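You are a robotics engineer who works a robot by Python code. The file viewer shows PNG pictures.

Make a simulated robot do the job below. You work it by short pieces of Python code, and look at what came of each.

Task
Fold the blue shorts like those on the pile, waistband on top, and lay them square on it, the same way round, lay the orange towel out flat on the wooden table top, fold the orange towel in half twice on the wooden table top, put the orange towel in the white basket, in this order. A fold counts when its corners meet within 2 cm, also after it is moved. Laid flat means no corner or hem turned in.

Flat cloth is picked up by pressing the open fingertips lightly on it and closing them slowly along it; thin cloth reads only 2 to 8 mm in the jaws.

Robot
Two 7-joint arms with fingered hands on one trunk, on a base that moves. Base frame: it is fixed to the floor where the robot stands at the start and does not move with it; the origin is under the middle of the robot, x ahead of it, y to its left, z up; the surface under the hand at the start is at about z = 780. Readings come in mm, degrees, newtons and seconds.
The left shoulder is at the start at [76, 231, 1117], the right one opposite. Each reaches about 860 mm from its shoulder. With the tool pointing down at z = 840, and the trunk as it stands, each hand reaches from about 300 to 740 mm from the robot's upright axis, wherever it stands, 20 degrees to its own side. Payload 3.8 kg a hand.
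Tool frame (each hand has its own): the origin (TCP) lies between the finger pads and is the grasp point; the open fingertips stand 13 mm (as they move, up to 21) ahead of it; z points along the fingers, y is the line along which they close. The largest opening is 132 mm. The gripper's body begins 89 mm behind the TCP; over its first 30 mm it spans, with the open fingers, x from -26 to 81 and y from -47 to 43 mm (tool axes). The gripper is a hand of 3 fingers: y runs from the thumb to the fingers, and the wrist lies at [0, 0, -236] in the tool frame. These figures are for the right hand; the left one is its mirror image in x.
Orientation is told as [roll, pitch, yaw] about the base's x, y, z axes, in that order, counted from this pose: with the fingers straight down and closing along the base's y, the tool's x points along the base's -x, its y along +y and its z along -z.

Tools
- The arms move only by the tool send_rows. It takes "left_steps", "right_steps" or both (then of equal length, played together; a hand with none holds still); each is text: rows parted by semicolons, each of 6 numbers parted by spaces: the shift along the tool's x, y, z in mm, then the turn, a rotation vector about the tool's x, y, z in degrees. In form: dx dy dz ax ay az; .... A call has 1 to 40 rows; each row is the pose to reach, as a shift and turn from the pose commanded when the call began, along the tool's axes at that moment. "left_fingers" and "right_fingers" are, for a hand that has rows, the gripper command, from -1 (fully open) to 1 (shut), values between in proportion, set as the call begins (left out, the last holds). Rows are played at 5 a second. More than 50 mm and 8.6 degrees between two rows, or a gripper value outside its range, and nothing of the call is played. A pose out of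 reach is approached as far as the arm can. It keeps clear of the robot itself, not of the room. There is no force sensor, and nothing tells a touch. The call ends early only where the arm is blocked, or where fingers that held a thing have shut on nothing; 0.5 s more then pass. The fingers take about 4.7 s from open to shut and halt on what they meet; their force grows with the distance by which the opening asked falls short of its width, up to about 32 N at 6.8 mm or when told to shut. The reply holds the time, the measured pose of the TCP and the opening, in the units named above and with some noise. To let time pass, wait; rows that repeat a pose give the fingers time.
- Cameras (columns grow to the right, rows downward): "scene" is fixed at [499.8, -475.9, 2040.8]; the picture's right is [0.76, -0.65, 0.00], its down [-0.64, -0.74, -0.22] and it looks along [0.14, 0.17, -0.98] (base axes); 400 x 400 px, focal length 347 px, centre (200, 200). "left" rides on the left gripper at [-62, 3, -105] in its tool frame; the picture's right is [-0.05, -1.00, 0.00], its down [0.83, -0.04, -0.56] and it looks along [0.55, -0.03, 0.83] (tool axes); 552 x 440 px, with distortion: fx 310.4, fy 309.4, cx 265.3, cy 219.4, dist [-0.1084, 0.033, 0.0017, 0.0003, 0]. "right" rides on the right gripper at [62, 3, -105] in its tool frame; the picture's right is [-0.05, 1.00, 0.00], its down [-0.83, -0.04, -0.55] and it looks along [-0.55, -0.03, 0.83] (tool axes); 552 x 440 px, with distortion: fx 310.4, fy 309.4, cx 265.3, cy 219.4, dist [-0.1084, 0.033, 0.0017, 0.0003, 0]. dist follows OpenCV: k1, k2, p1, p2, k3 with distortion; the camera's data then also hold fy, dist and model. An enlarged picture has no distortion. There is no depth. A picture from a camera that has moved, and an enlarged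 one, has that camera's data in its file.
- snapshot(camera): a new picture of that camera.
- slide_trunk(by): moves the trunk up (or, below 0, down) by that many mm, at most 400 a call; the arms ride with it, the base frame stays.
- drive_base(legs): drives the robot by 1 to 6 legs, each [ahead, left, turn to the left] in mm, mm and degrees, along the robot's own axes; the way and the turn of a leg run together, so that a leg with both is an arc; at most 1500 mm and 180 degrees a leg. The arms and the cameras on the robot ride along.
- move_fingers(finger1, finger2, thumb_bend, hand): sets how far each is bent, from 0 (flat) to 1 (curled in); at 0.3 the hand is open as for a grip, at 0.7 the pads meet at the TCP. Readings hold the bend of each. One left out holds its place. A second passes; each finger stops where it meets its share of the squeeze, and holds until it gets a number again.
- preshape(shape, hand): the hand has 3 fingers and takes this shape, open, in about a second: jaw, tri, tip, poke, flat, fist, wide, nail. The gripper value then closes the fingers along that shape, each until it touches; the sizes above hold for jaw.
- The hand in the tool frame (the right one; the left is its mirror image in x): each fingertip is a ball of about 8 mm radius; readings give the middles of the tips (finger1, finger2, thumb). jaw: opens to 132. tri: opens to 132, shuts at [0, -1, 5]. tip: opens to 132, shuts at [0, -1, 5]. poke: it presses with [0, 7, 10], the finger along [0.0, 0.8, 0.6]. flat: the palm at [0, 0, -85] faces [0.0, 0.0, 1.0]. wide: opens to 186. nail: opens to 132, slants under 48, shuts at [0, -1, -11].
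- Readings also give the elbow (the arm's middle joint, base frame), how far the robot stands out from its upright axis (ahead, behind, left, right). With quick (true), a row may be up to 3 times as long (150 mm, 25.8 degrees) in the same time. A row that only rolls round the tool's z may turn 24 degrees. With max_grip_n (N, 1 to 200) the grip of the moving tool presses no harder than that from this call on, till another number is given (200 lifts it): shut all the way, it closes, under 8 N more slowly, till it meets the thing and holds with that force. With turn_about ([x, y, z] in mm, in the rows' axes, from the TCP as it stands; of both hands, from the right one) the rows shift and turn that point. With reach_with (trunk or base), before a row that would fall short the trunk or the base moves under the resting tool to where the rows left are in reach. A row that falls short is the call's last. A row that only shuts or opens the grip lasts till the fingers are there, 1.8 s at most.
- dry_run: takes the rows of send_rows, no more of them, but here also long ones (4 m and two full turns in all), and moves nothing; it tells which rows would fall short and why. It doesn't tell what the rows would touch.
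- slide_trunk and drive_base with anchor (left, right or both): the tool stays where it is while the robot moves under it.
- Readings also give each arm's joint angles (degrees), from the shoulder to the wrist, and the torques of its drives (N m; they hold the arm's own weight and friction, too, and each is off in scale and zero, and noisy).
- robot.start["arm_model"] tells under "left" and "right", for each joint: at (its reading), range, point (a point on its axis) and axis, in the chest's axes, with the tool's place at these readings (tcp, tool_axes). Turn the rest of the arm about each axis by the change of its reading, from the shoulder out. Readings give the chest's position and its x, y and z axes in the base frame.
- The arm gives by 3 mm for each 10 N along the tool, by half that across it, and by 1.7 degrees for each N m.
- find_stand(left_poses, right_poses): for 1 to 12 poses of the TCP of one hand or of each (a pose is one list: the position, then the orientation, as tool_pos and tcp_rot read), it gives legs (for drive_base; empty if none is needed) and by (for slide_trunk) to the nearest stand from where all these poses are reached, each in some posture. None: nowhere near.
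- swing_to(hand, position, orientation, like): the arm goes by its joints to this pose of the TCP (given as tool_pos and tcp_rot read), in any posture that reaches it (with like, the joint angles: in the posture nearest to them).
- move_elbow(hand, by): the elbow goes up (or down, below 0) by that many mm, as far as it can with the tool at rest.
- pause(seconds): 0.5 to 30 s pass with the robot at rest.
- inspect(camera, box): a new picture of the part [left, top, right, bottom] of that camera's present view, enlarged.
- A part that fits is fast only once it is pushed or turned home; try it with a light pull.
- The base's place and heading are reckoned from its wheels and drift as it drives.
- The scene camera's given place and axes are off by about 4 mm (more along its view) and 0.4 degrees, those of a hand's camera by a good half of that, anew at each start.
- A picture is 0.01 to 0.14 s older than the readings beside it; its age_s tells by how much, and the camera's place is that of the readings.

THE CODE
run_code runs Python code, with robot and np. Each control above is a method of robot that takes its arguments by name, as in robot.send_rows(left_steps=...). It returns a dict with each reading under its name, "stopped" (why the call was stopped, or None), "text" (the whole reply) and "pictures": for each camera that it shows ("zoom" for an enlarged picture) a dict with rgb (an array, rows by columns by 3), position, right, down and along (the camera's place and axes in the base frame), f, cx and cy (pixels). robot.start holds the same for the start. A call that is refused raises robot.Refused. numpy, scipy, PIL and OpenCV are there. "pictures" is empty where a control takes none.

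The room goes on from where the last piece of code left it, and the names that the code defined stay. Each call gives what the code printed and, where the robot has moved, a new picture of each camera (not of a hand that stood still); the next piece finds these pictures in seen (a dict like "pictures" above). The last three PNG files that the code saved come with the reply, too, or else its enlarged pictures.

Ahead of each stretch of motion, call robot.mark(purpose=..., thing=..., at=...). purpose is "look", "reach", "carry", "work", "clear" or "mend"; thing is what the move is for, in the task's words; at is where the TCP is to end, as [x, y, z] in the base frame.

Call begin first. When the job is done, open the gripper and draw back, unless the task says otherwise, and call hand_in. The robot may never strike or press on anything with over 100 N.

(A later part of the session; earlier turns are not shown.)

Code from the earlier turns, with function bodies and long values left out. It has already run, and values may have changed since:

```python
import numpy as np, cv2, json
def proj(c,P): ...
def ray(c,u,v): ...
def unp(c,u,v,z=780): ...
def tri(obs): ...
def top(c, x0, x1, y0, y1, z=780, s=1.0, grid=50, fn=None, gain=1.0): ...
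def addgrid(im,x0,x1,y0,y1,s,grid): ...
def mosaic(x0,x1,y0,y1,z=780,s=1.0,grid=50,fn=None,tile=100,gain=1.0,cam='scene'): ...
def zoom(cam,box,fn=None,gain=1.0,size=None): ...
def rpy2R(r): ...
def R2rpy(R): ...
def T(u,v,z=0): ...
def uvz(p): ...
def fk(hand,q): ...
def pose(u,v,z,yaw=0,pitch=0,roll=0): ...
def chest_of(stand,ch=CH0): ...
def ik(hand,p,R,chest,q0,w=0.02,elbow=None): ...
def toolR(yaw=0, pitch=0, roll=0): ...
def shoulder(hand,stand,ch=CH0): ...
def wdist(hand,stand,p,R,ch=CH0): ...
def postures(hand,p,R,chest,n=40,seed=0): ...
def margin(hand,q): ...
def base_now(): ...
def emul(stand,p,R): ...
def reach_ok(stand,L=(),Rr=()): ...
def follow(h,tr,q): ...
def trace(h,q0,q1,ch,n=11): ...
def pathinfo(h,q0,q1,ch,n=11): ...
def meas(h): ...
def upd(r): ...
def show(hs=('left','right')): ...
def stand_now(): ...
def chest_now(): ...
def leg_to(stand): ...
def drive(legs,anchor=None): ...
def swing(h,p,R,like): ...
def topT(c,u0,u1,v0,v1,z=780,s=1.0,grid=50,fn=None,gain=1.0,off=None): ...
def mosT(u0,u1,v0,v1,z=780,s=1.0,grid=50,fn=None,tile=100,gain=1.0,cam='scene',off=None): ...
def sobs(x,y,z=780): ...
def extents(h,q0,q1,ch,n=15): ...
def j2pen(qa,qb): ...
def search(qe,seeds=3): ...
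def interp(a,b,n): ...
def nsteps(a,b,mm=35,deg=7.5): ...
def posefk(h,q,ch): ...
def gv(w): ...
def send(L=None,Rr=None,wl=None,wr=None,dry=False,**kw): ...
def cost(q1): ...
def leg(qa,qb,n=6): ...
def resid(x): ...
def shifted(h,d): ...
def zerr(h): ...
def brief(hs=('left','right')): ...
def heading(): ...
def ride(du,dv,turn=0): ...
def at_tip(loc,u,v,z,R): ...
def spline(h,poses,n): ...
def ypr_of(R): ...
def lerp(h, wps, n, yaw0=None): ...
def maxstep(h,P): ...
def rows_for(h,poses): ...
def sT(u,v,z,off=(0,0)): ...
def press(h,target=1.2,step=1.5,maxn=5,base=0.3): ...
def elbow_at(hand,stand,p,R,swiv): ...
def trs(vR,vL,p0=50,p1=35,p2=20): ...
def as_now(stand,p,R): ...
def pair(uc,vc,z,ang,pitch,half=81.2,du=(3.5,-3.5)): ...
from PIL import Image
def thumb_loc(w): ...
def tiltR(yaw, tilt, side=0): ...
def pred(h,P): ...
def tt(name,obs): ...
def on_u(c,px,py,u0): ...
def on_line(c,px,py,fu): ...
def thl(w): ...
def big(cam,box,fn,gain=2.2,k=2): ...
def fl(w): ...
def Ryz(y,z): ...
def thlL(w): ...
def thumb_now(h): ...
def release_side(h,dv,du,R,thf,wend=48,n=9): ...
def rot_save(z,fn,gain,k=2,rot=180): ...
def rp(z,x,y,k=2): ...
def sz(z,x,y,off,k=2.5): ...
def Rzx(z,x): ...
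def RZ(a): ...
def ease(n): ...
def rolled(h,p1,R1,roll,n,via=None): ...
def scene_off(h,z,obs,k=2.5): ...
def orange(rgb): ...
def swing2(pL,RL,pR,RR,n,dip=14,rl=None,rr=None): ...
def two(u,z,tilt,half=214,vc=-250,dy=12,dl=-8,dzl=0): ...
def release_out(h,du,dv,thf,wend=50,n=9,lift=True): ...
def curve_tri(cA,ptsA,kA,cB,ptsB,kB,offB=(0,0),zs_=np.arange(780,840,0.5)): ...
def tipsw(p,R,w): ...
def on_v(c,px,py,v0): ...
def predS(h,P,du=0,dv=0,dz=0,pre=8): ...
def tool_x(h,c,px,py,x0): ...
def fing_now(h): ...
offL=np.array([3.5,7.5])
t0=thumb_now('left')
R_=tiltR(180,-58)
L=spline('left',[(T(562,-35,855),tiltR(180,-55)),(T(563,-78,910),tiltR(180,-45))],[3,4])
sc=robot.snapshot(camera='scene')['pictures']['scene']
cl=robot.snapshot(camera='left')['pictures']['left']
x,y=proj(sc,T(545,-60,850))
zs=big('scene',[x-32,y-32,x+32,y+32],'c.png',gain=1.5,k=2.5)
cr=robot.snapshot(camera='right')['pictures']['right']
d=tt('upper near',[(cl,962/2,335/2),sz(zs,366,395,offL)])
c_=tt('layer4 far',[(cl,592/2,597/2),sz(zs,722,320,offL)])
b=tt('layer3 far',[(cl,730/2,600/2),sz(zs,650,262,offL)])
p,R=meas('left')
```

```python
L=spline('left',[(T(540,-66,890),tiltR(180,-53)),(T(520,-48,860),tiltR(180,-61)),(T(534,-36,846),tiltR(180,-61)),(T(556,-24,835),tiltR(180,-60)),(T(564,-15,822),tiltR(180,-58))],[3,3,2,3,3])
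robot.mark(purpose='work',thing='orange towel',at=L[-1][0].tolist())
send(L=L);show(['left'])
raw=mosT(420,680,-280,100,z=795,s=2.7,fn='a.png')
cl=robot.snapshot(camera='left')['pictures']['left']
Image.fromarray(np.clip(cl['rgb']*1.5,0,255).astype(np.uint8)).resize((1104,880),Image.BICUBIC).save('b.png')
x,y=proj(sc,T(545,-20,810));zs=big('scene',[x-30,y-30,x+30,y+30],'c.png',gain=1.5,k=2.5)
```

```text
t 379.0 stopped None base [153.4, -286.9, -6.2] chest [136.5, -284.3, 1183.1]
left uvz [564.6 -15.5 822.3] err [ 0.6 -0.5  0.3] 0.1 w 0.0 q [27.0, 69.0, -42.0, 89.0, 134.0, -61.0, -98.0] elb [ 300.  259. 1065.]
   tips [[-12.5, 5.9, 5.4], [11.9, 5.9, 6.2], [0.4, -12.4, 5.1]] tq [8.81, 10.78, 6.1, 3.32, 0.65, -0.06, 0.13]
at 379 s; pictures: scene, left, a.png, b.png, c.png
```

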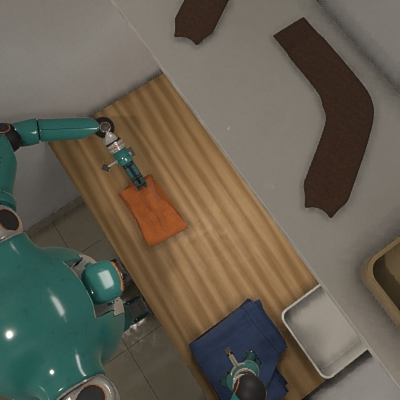

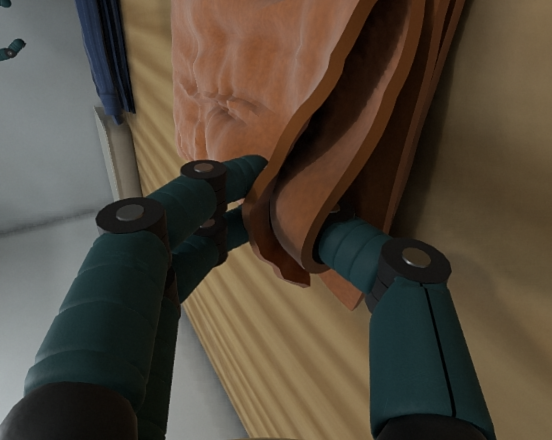

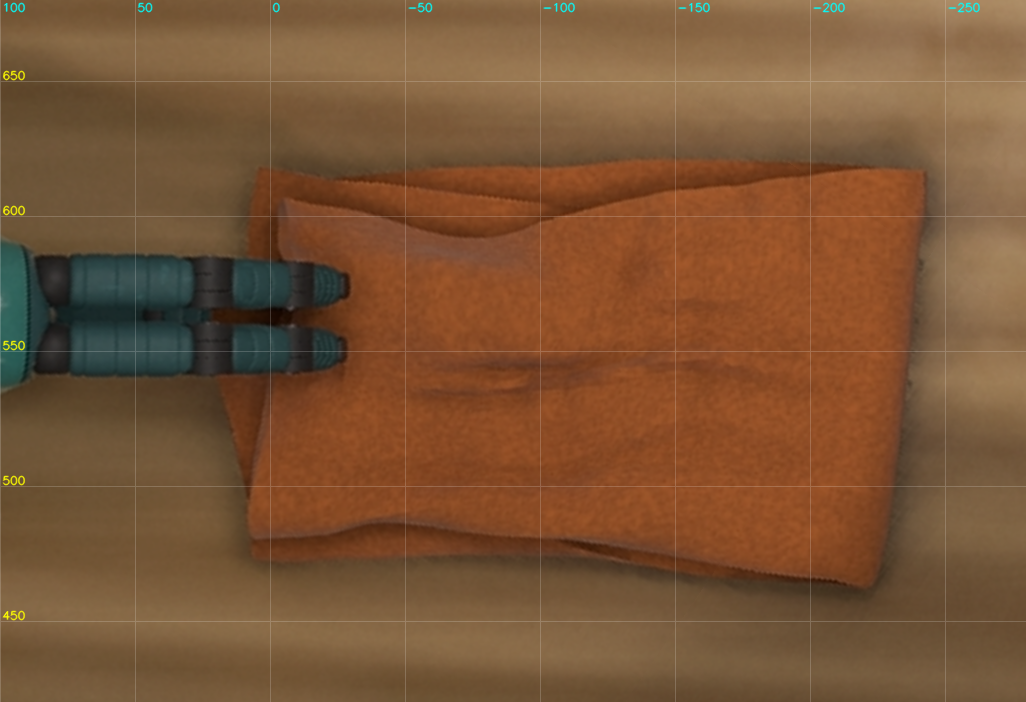

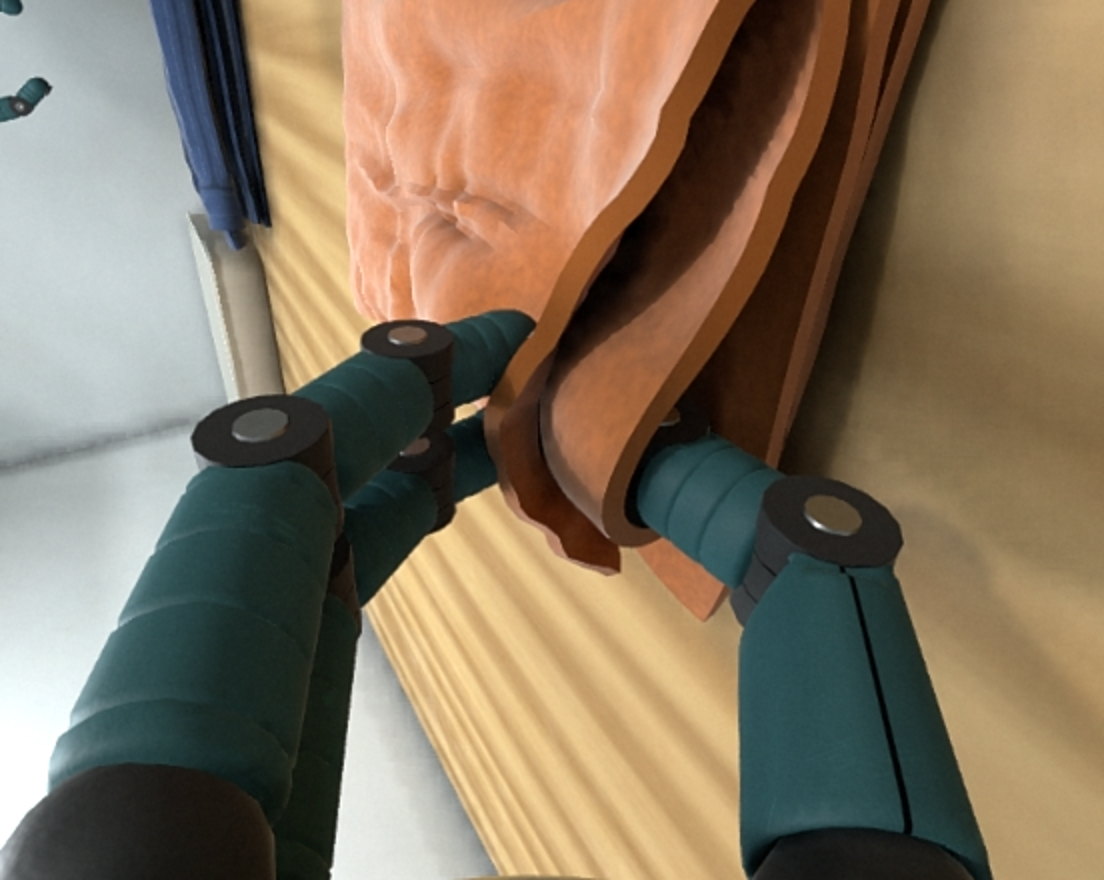

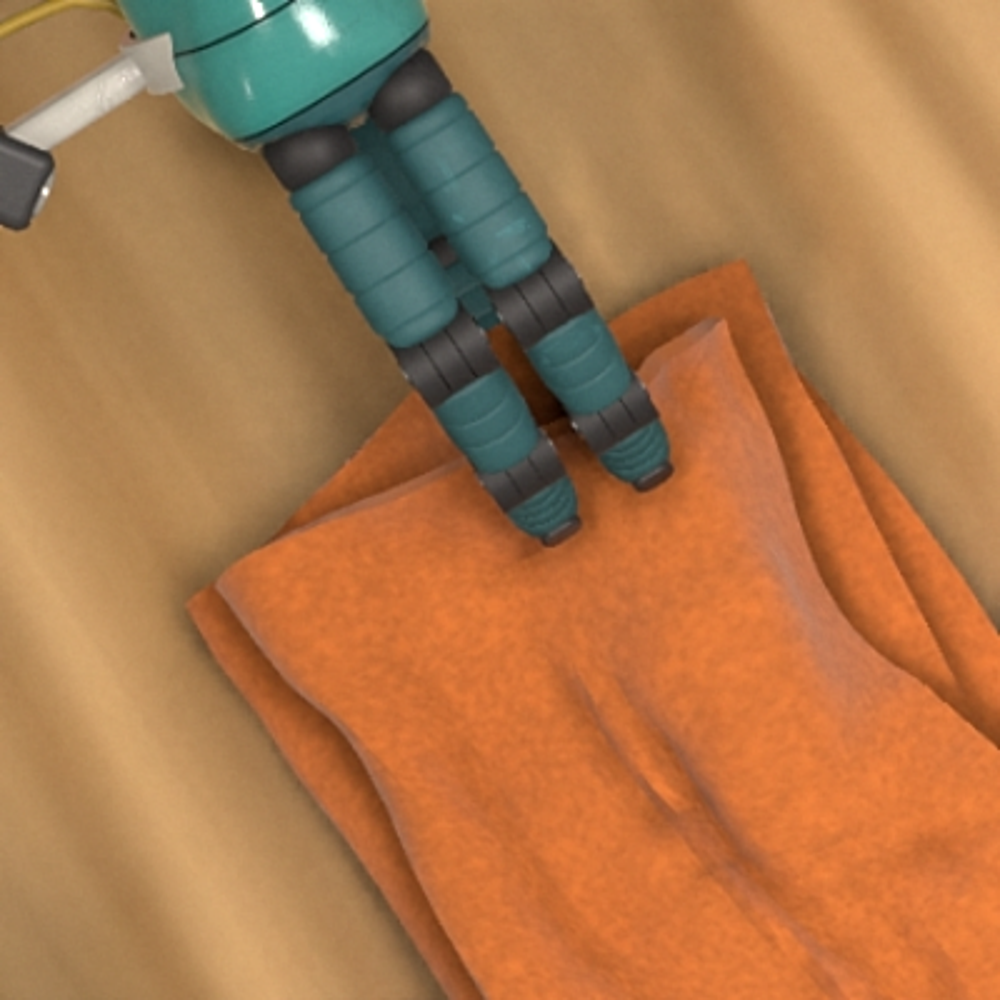

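```python
t0=thumb_now('left');print(t0);L=[]
for i in range(1,8):
    w=min(28,5.6*i);L.append(at_tip(thlL(w),np.interp(i,[0,2,7],[t0[0],t0[0]+1,592]),np.interp(i,[0,2,7],[t0[1],t0[1],-9]),np.interp(i,[0,3],[t0[2],805]),tiltR(180,np.interp(i,[0,4],[-58,-54]))))
robot.mark(purpose='work',thing='orange towel',at=L[-1][0].tolist())
send(L=L,wl=28);show(['left'])
raw=mosT(420,680,-280,100,z=795,s=2.7,fn='a.png')
cl=robot.snapshot(camera='left')['pictures']['left']
Image.fromarray(np.clip(cl['rgb']*1.5,0,255).astype(np.uint8)).resize((1104,880),Image.BICUBIC).save('b.png')
x,y=proj(sc,T(545,-20,810));zs=big('scene',[x-30,y-30,x+30,y+30],'c.png',gain=1.5,k=2.5)
```

```text
[564.4        -12.75404641 808.78161536]
t 380.8 stopped None base [153.4, -286.9, -6.2] chest [136.4, -284.2, 1183.1]
left uvz [593.2 -19.1 826.4] err [ 1.  -0.2  0.4] 0.1 w 27.8 q [33.0, 67.0, -44.0, 87.0, 129.0, -62.0, -93.0] elb [ 322.  251. 1068.]
   tips [[-12.6, 21.8, 4.7], [11.7, 22.4, 5.0], [0.1, -23.3, 4.3]] tq [10.52, 9.13, 5.87, 2.88, 0.56, -0.08, 0.07]
at 381 s; pictures: scene, left, a.png, b.png, c.png
```

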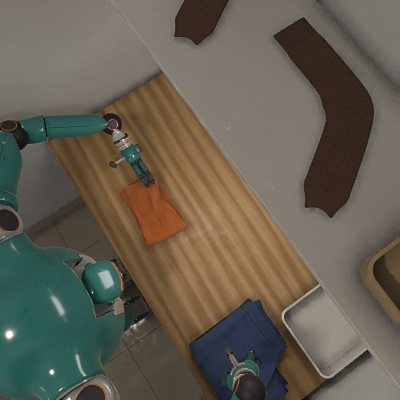

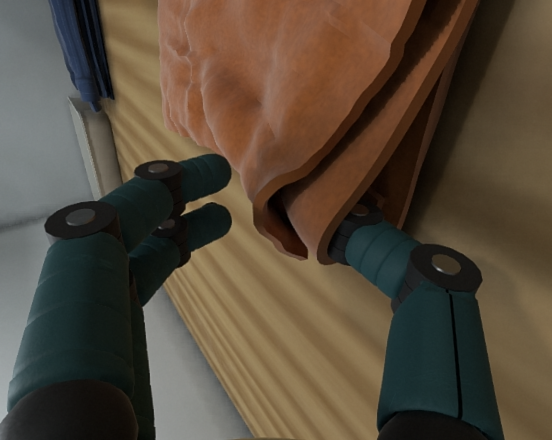

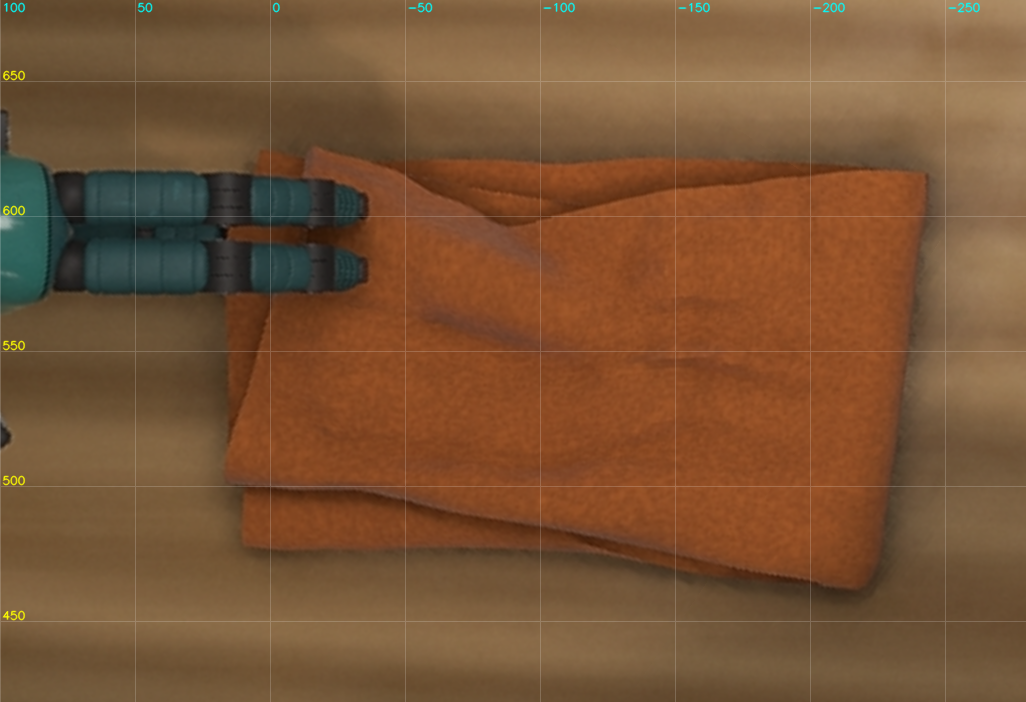

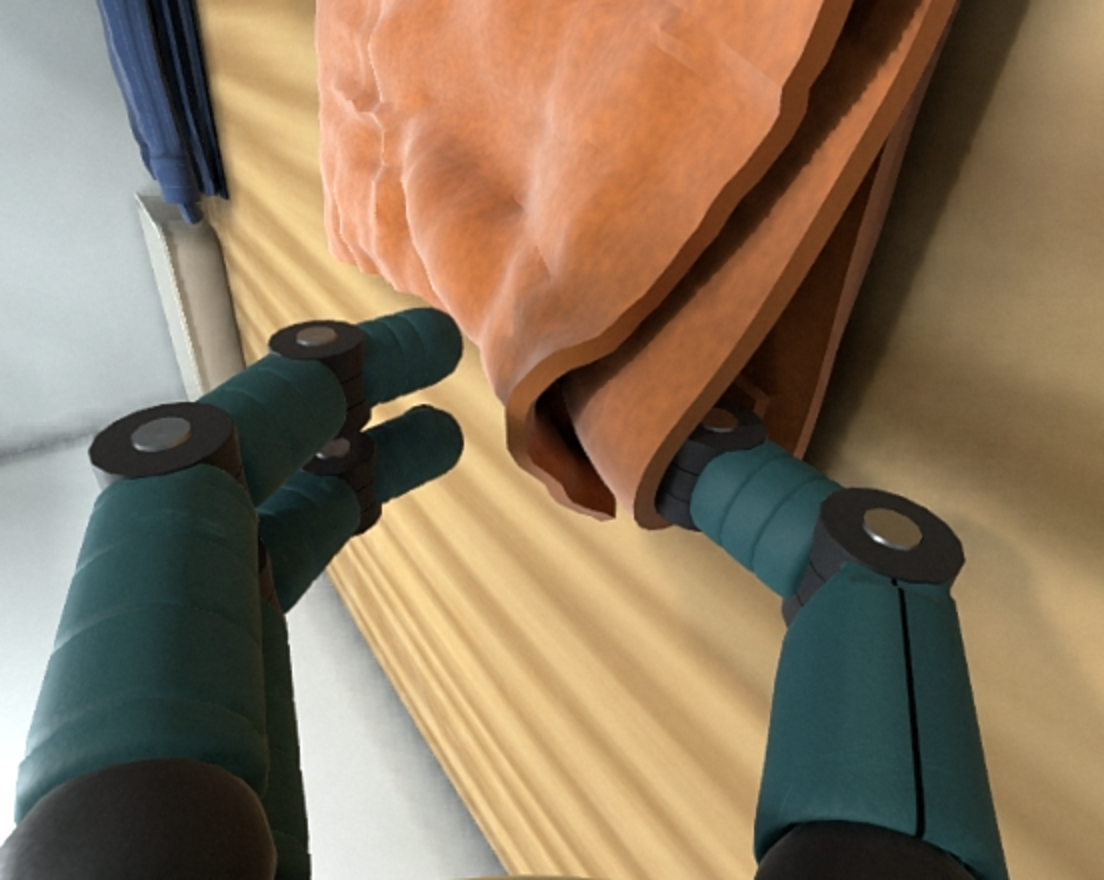

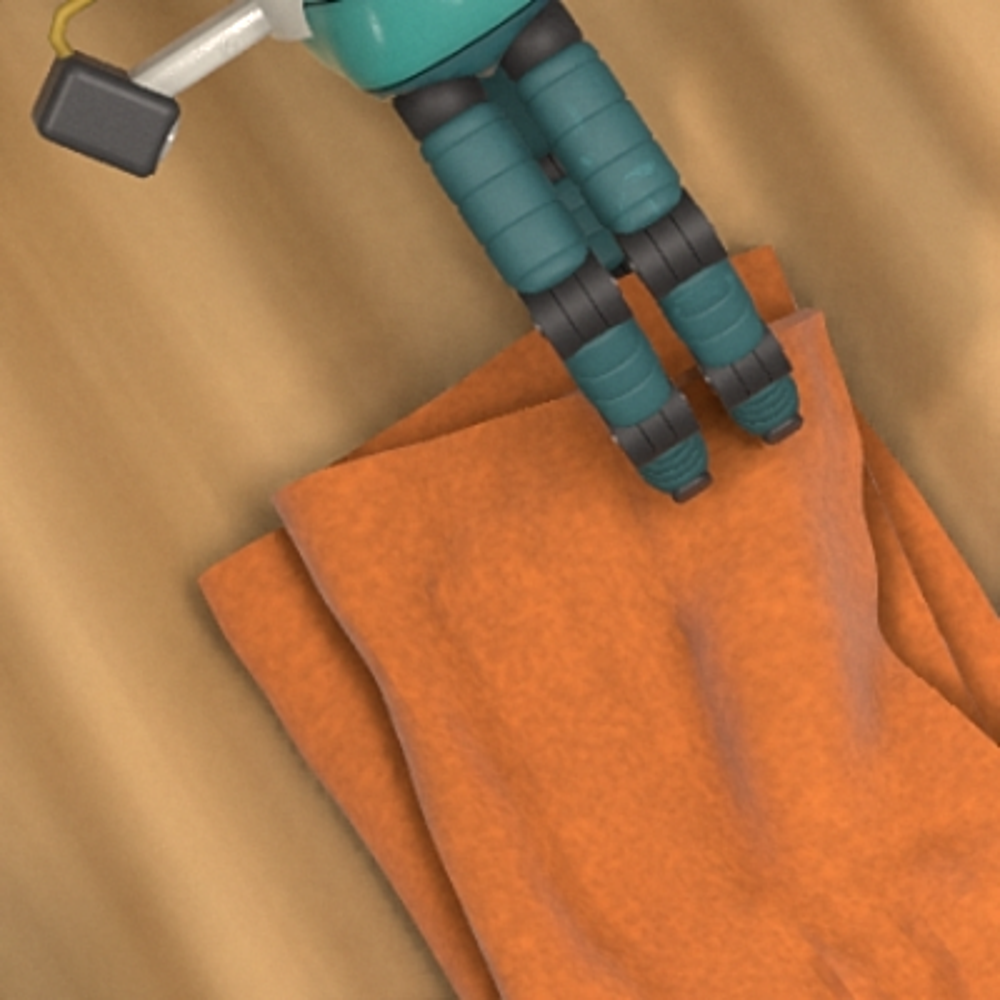

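```python
t0=thumb_now('left');L=[]
for i in range(1,8):
    w=max(7,28-5.6*i);L.append(at_tip(thlL(w),np.interp(i,[0,7],[t0[0],590]),np.interp(i,[0,2,7],[t0[1],t0[1]-3,-24]),np.interp(i,[0,2,7],[805,810,842]),tiltR(180,np.interp(i,[0,7],[-54,-62]))))
robot.mark(purpose='mend',thing='orange towel',at=L[-1][0].tolist())
send(L=L,wl=6);show(['left'])
raw=mosT(420,680,-280,100,z=795,s=2.7,fn='a.png')
cl=robot.snapshot(camera='left')['pictures']['left']
Image.fromarray(np.clip(cl['rgb']*1.7,0,255).astype(np.uint8)).resize((1104,880),Image.BICUBIC).save('b.png')
x,y=proj(sc,T(545,-20,810));zs=big('scene',[x-30,y-30,x+30,y+30],'c.png',gain=1.5,k=2.5)
```

```text
t 382.6 stopped None base [153.4, -286.9, -6.2] chest [135.9, -284.3, 1183.6]
left uvz [590.4 -25.9 855.5] err [0.2 0.  0.6] 0.3 w 7.7 q [31.0, 67.0, -41.0, 86.0, 137.0, -64.0, -97.0] elb [ 316.  252. 1066.]
   tips [[-12.6, 11.2, 4.2], [11.8, 10.5, 3.6], [-0.2, -8.2, 2.0]] tq [9.69, 9.66, 5.96, 2.98, 0.88, -0.14, 0.02]
at 383 s; pictures: scene, left, a.png, b.png, c.png
```

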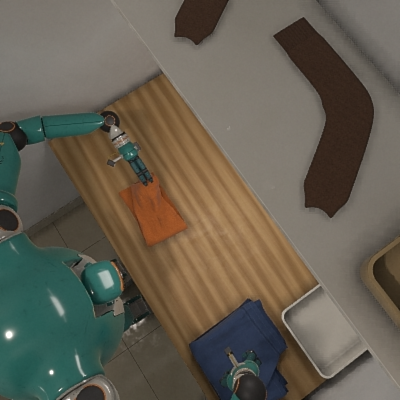

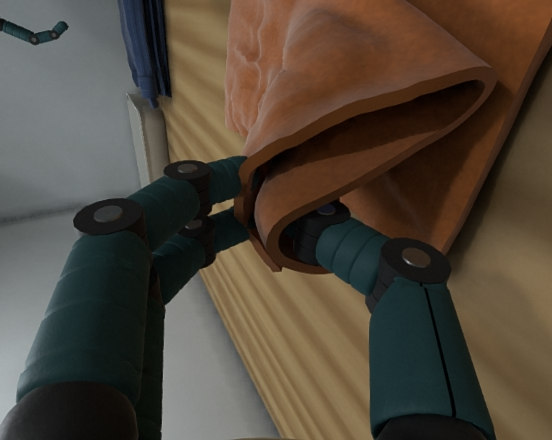

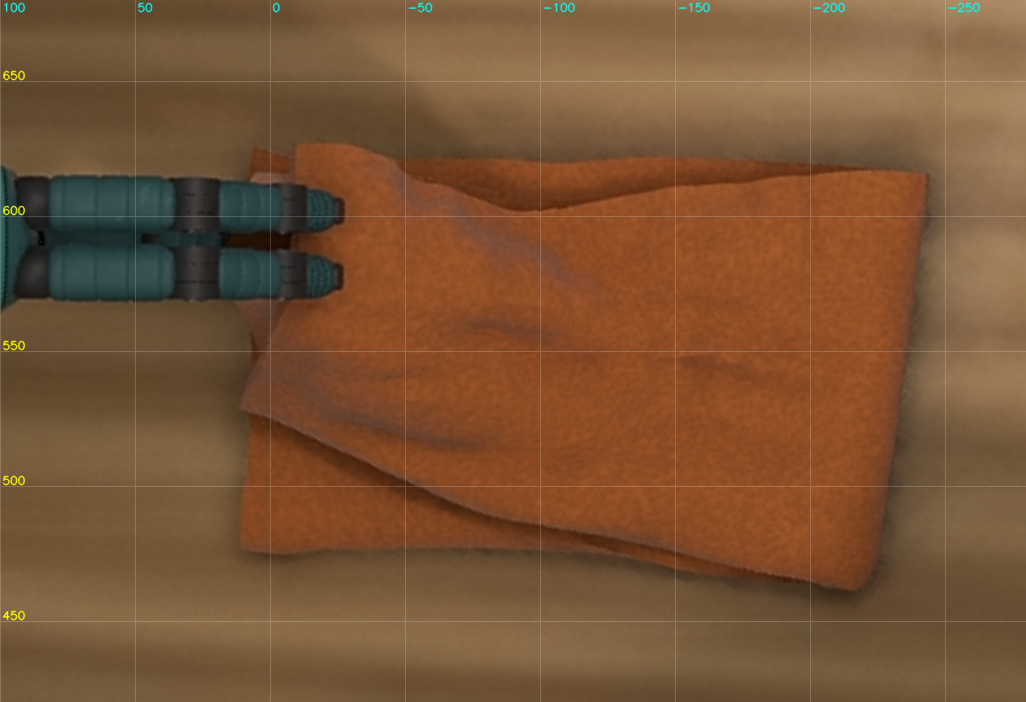

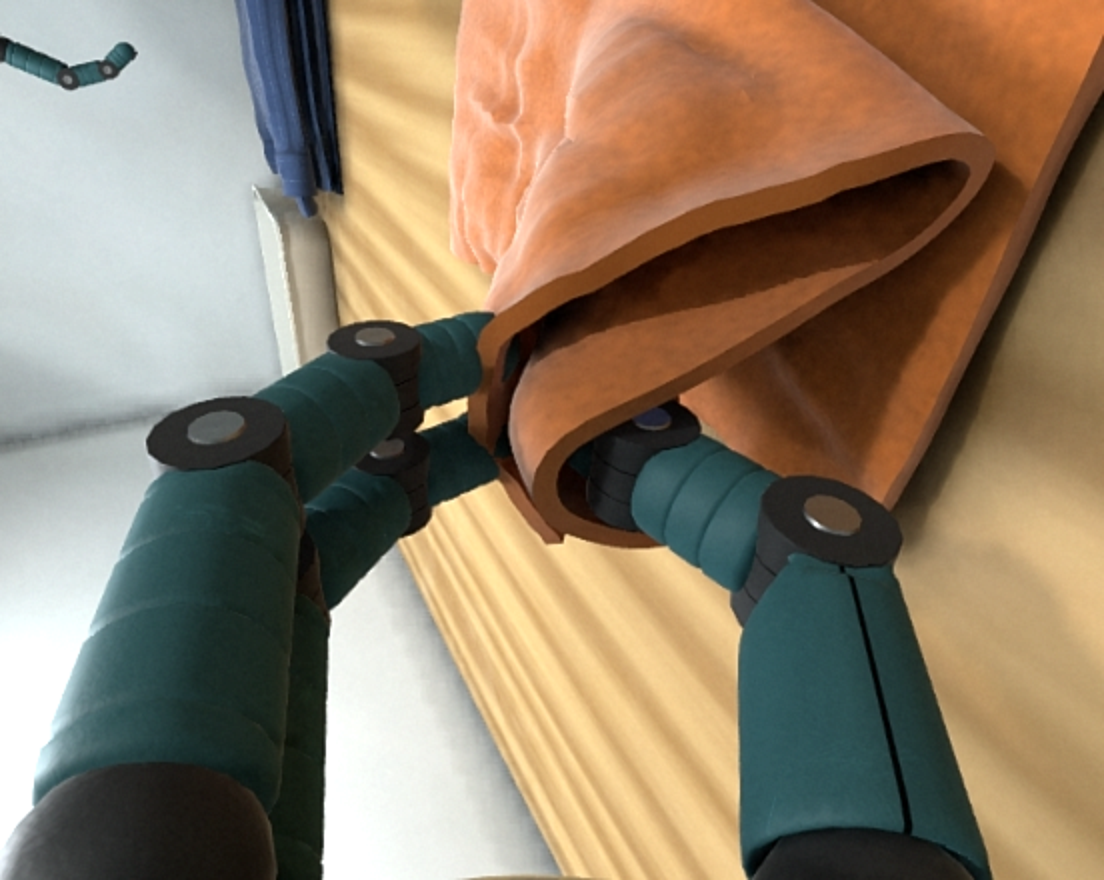

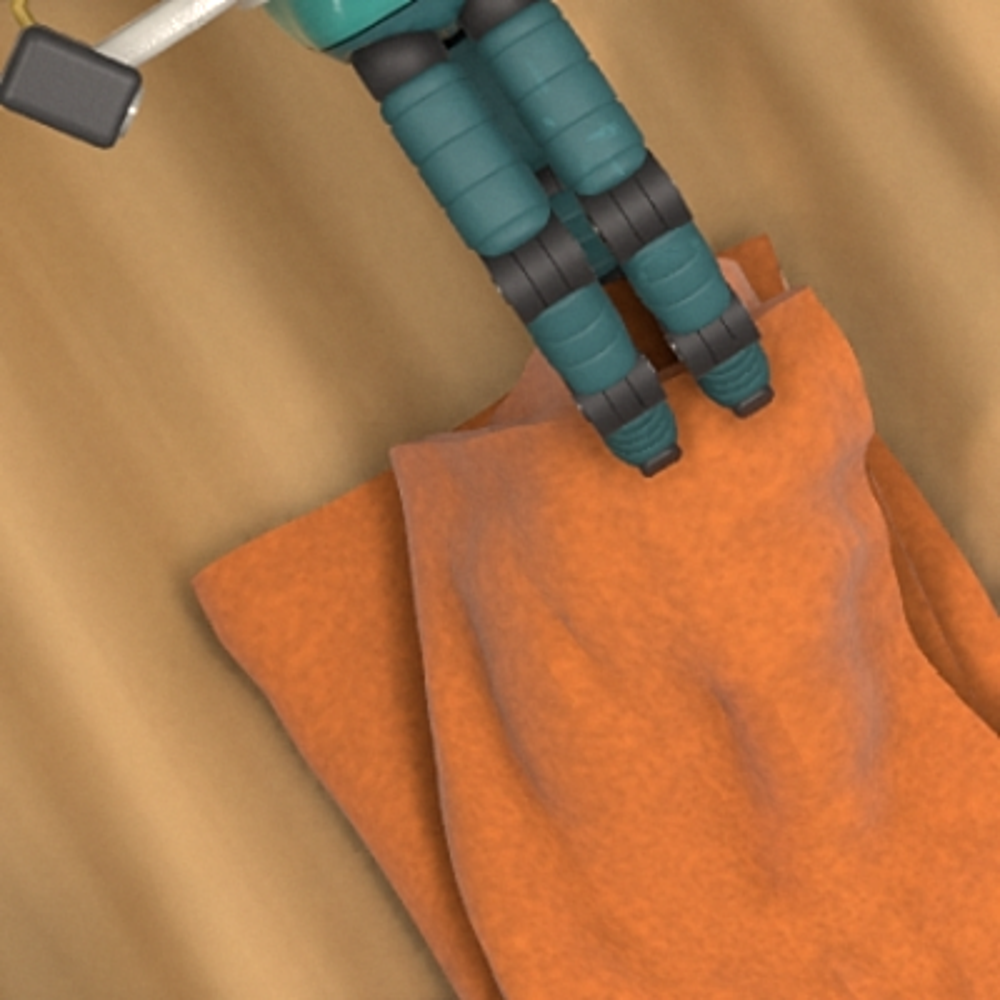

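```python
show()
sc=robot.snapshot(camera='scene')['pictures']['scene'];cl=robot.snapshot(camera='left')['pictures']['left']
x,y=proj(sc,T(545,-20,810));zs=big('scene',[x-30,y-30,x+30,y+30],'c.png',gain=1.5,k=2.5)
Image.fromarray(np.clip(cl['rgb']*1.7,0,255).astype(np.uint8)).resize((1104,880),Image.BICUBIC).save('b.png')
d=tt('upper near',[(cl,985/2,150/2),sz(zs,394,450,offL)])
c_=tt('layer4 far',[(cl,556/2,541/2),sz(zs,808,288,offL)])
print('layer3 far',[uvz(unp(*sz(zs,732,260,offL),z)).round(1).tolist() for z in (810,820,830)])
print('lower far',uvz(unp(*sz(zs,768,236,offL),789)).round(1),'lower near',uvz(unp(*sz(zs,192,580,offL),789)).round(1))
```

```text
t 382.6 stopped None base [153.4, -286.9, -6.2] chest [135.9, -284.3, 1183.6]
left uvz [590.4 -25.9 855.5] err [0.2 0.  0.6] 0.3 w 7.7 q [31.0, 67.0, -41.0, 86.0, 137.0, -64.0, -97.0] elb [ 316.  252. 1066.]
   tips [[-12.6, 11.2, 4.2], [11.8, 10.5, 3.6], [-0.2, -8.2, 2.0]] tq [9.69, 9.66, 5.96, 2.98, 0.88, -0.14, 0.02]
right uvz [ 509.4 -680.   954.8] err [-0.6 -0.  -0.2] 0.2 w 46.6 q [79.0, 106.0, -83.0, 123.0, 98.0, -72.0, 34.0] elb [ 258. -813. 1281.]
   tips [[11.7, 30.8, 4.9], [-11.8, 30.8, 5.0], [-0.4, -31.5, 4.0]] tq [8.26, 4.17, 5.23, -1.09, 0.05, 0.12, -0.02]
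upper near [534.3  14.1 806.1] [1. 1.]
layer4 far [625.5 -21.  849.2] [1.2 1.2]
layer3 far [[618.3, 7.6, 810.0], [617.8, 4.2, 820.0], [617.3, 0.8, 830.0]]
lower far [629.2  14.9 789. ] lower near [480.   19.7 789. ]
at 383 s; pictures: c.png, b.png
```

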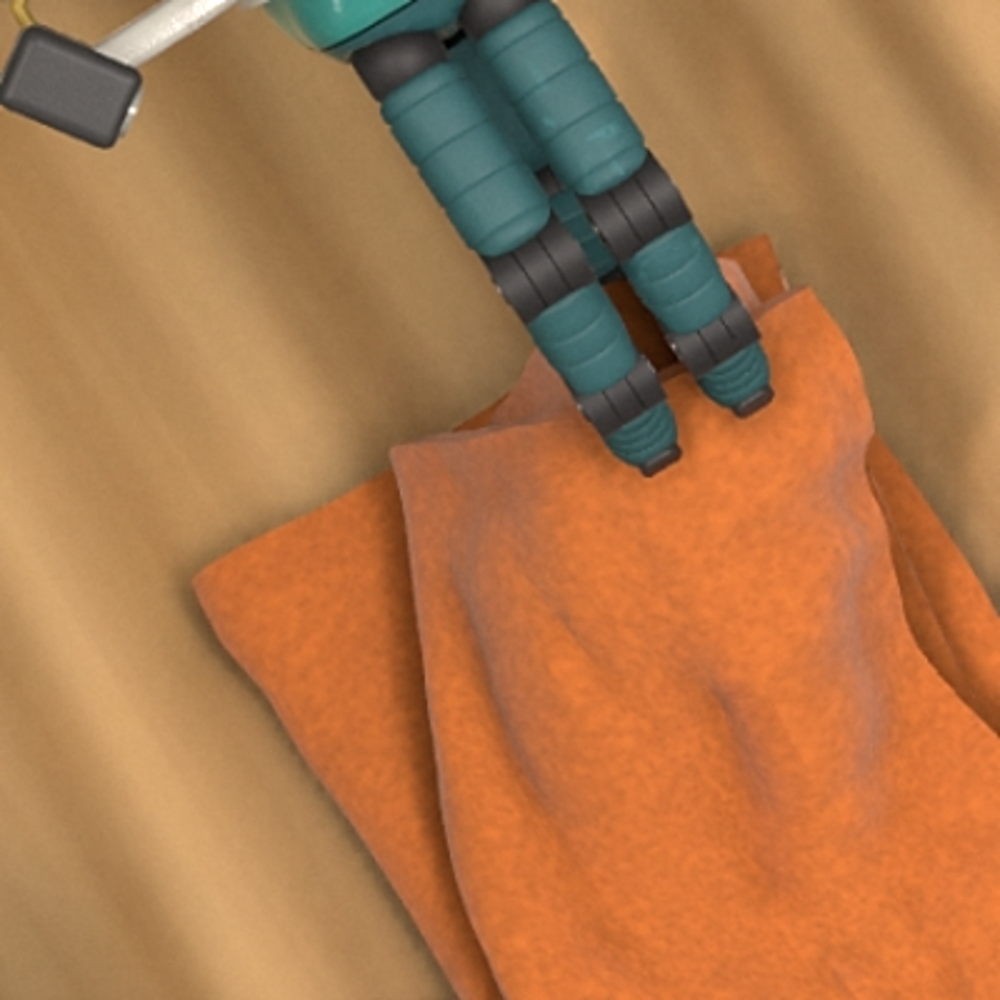

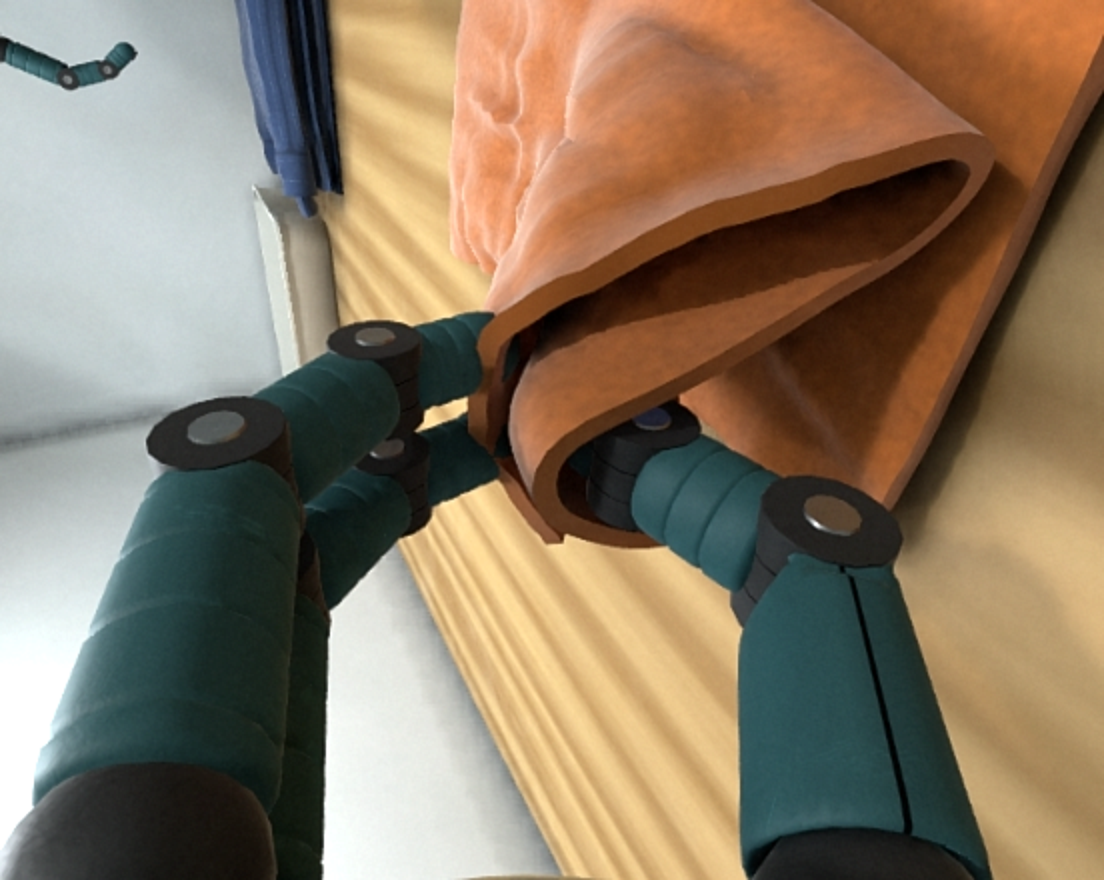

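```python
print(uvz(tiltR(180,-60)@RZ(25)@np.array([1.,0,0])).round(2))
L=spline('left',[(T(562,-28,858),tiltR(180,-62)@RZ(6)),(T(538,-28,855),tiltR(180,-62)@RZ(14)),(T(553,-19,838),tiltR(180,-61)@RZ(25)),(T(571,-11,823),tiltR(180,-59)@RZ(24)),(T(572,-10,820),tiltR(180,-58))],[2,3,3,3,4])
print(maxstep('left',L));pred('left',L)
assert uvz(tiltR(180,-60)@RZ(25)@np.array([1.,0,0]))[2]>0.2
robot.mark(purpose='work',thing='orange towel',at=L[-1][0].tolist())
send(L=L);show(['left'])
raw=mosT(420,680,-280,100,z=795,s=2.7,fn='a.png')
cl=robot.snapshot(camera='left')['pictures']['left']
Image.fromarray(np.clip(cl['rgb']*1.7,0,255).astype(np.uint8)).resize((1104,880),Image.BICUBIC).save('b.png')
x,y=proj(sc,T(545,-20,810));zs=big('scene',[x-30,y-30,x+30,y+30],'c.png',gain=1.5,k=2.5)
```

```text
[ 0.91 -0.21  0.37]
(np.float64(15.8), np.float64(6.0))
left [575. -27. 857.] [  28.   69.  -40.   90.  137.  -63. -100.] 0.0 elb [ 304.  259. 1068.]
left [551. -29. 858.] [  23.   71.  -37.   95.  137.  -61. -105.] 0.0 elb [ 285.  267. 1073.]
left [538. -28. 855.] [  20.   72.  -36.   97.  136.  -60. -111.] 0.0 elb [ 273.  270. 1073.]
left [547. -22. 844.] [  21.   69.  -35.   94.  134.  -62. -118.] 0.0 elb [ 278.  265. 1063.]
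left [560. -16. 832.] [  23.   67.  -36.   89.  133.  -64. -122.] 0.0 elb [ 288.  258. 1054.]
left [571. -11. 823.] [  25.   66.  -37.   86.  131.  -65. -122.] 0.0 elb [ 298.  253. 1050.]
left [572. -10. 821.] [  26.   67.  -40.   86.  133.  -64. -110.] 0.0 elb [ 301.  254. 1056.]
left [572. -10. 820.] [ 28.  68. -42.  86. 134. -63. -99.] 0.0 elb [ 305.  256. 1062.]
left [572. -10. 820.] [ 28.  68. -42.  86. 134. -63. -99.] 0.0 elb [ 305.  256. 1062.]
t 386.2 stopped None base [153.4, -286.9, -6.2] chest [136.2, -284.3, 1183.5]
left uvz [571.9 -10.3 820.6] err [-0.1 -0.3  0.6] 0.3 w 3.5 q [28.0, 68.0, -42.0, 86.0, 134.0, -63.0, -99.0] elb [ 304.  255. 1061.]
   tips [[-11.7, 11.8, 5.2], [12.1, 10.9, 5.2], [0.0, -10.4, 4.6]] tq [9.35, 10.44, 5.92, 3.03, 0.69, -0.26, 0.02]
at 386 s; pictures: scene, left, a.png, b.png, c.png
```

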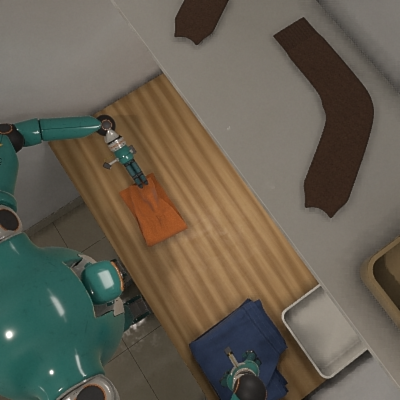

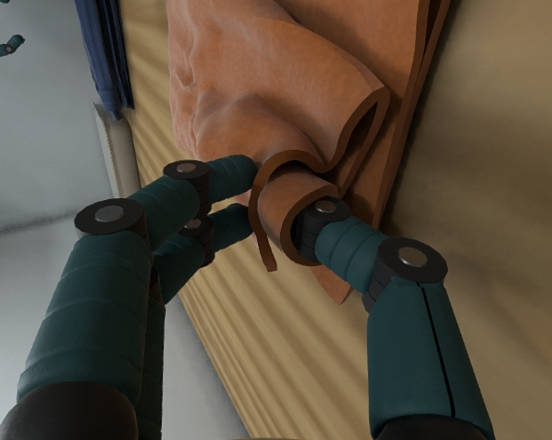

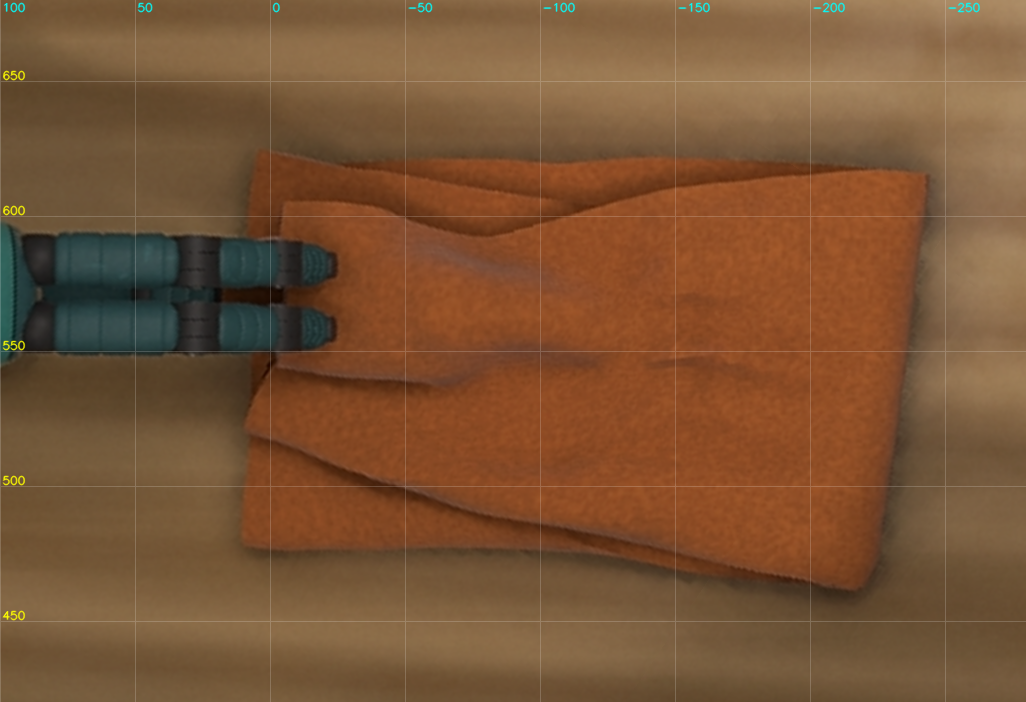

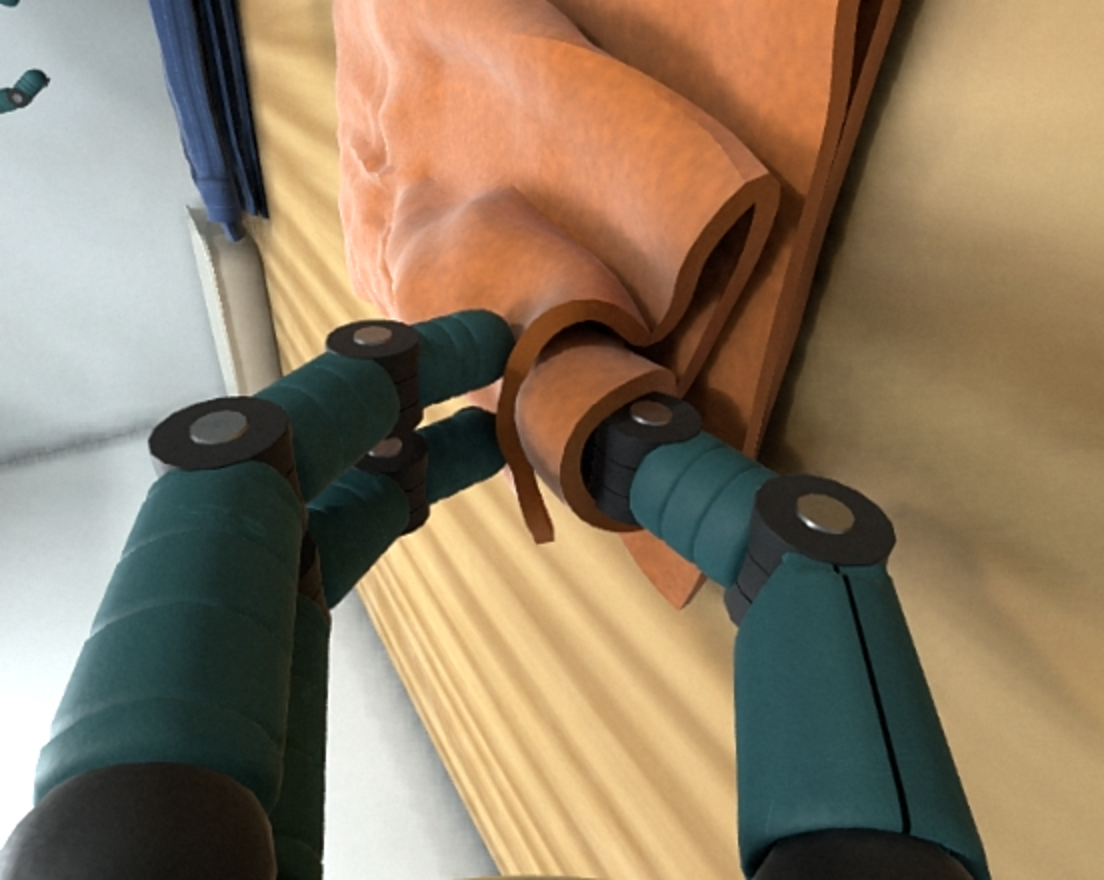

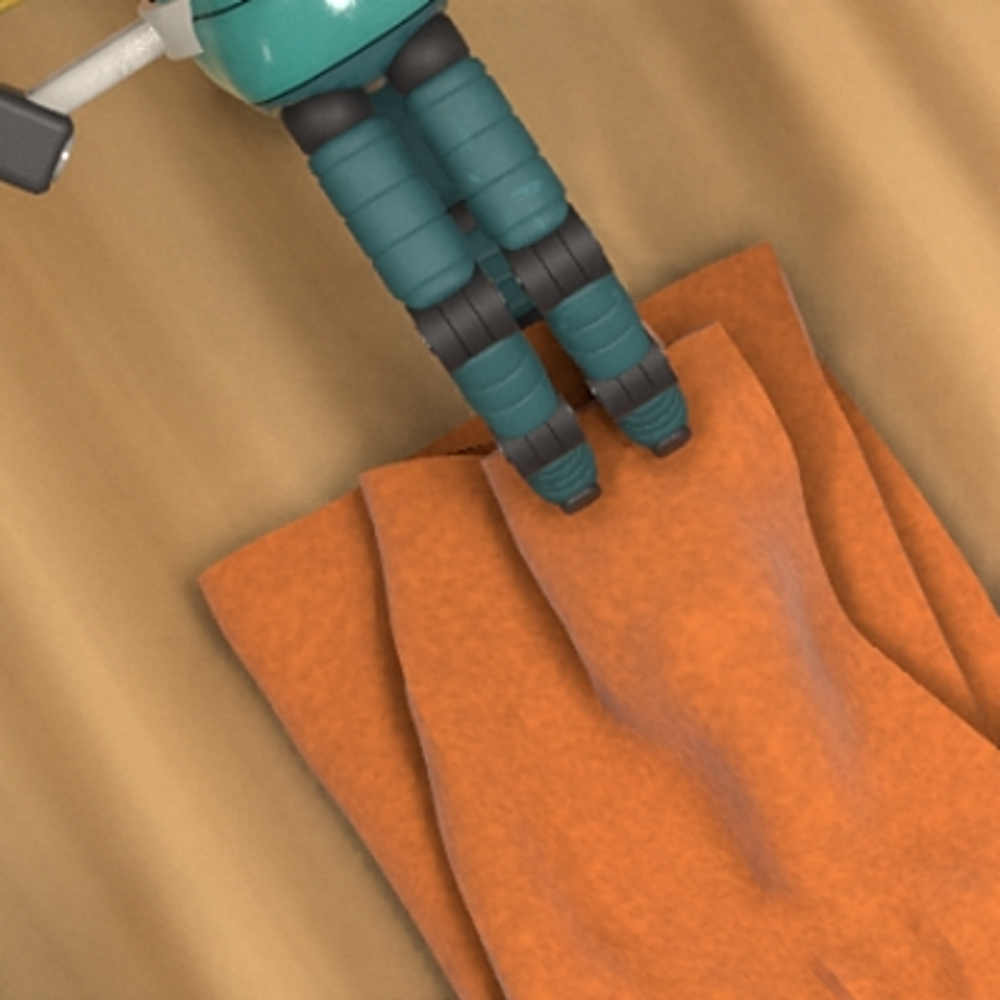

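```python
L=spline('left',[(T(590,-20,845),tiltR(180,-60)),(T(610,-24,848),tiltR(180,-61)),(T(604,-16,830),tiltR(180,-60)),(T(590,-11,820),tiltR(180,-58))],[3,2,3,3])
robot.mark(purpose='mend',thing='orange towel',at=L[-1][0].tolist())
send(L=L);show(['left'])
def look3(g=1.7):
    global raw,cl,zs,sc
    raw=mosT(420,680,-280,100,z=795,s=2.7,fn='a.png')
    cl=robot.snapshot(camera='left')['pictures']['left']
    Image.fromarray(np.clip(cl['rgb']*g,0,255).astype(np.uint8)).resize((1104,880),Image.BICUBIC).save('b.png')
    x,y=proj(sc,T(555,-20,810));zs=big('scene',[x-30,y-30,x+30,y+30],'c.png',gain=1.5,k=2.5)
look3()
```

```text
t 388.7 stopped None base [153.4, -286.9, -6.2] chest [135.8, -284.2, 1183.7]
left uvz [590.9 -10.6 820.7] err [0.9 0.4 0.7] 0.2 w 3.4 q [31.0, 65.0, -43.0, 82.0, 133.0, -65.0, -99.0] elb [ 320.  247. 1056.]
   tips [[-11.7, 11.8, 5.2], [12.1, 10.9, 5.2], [0.0, -10.4, 4.6]] tq [10.33, 10.14, 5.53, 3.19, 0.74, -0.2, 0.07]
at 389 s; pictures: scene, left, a.png, b.png, c.png
```

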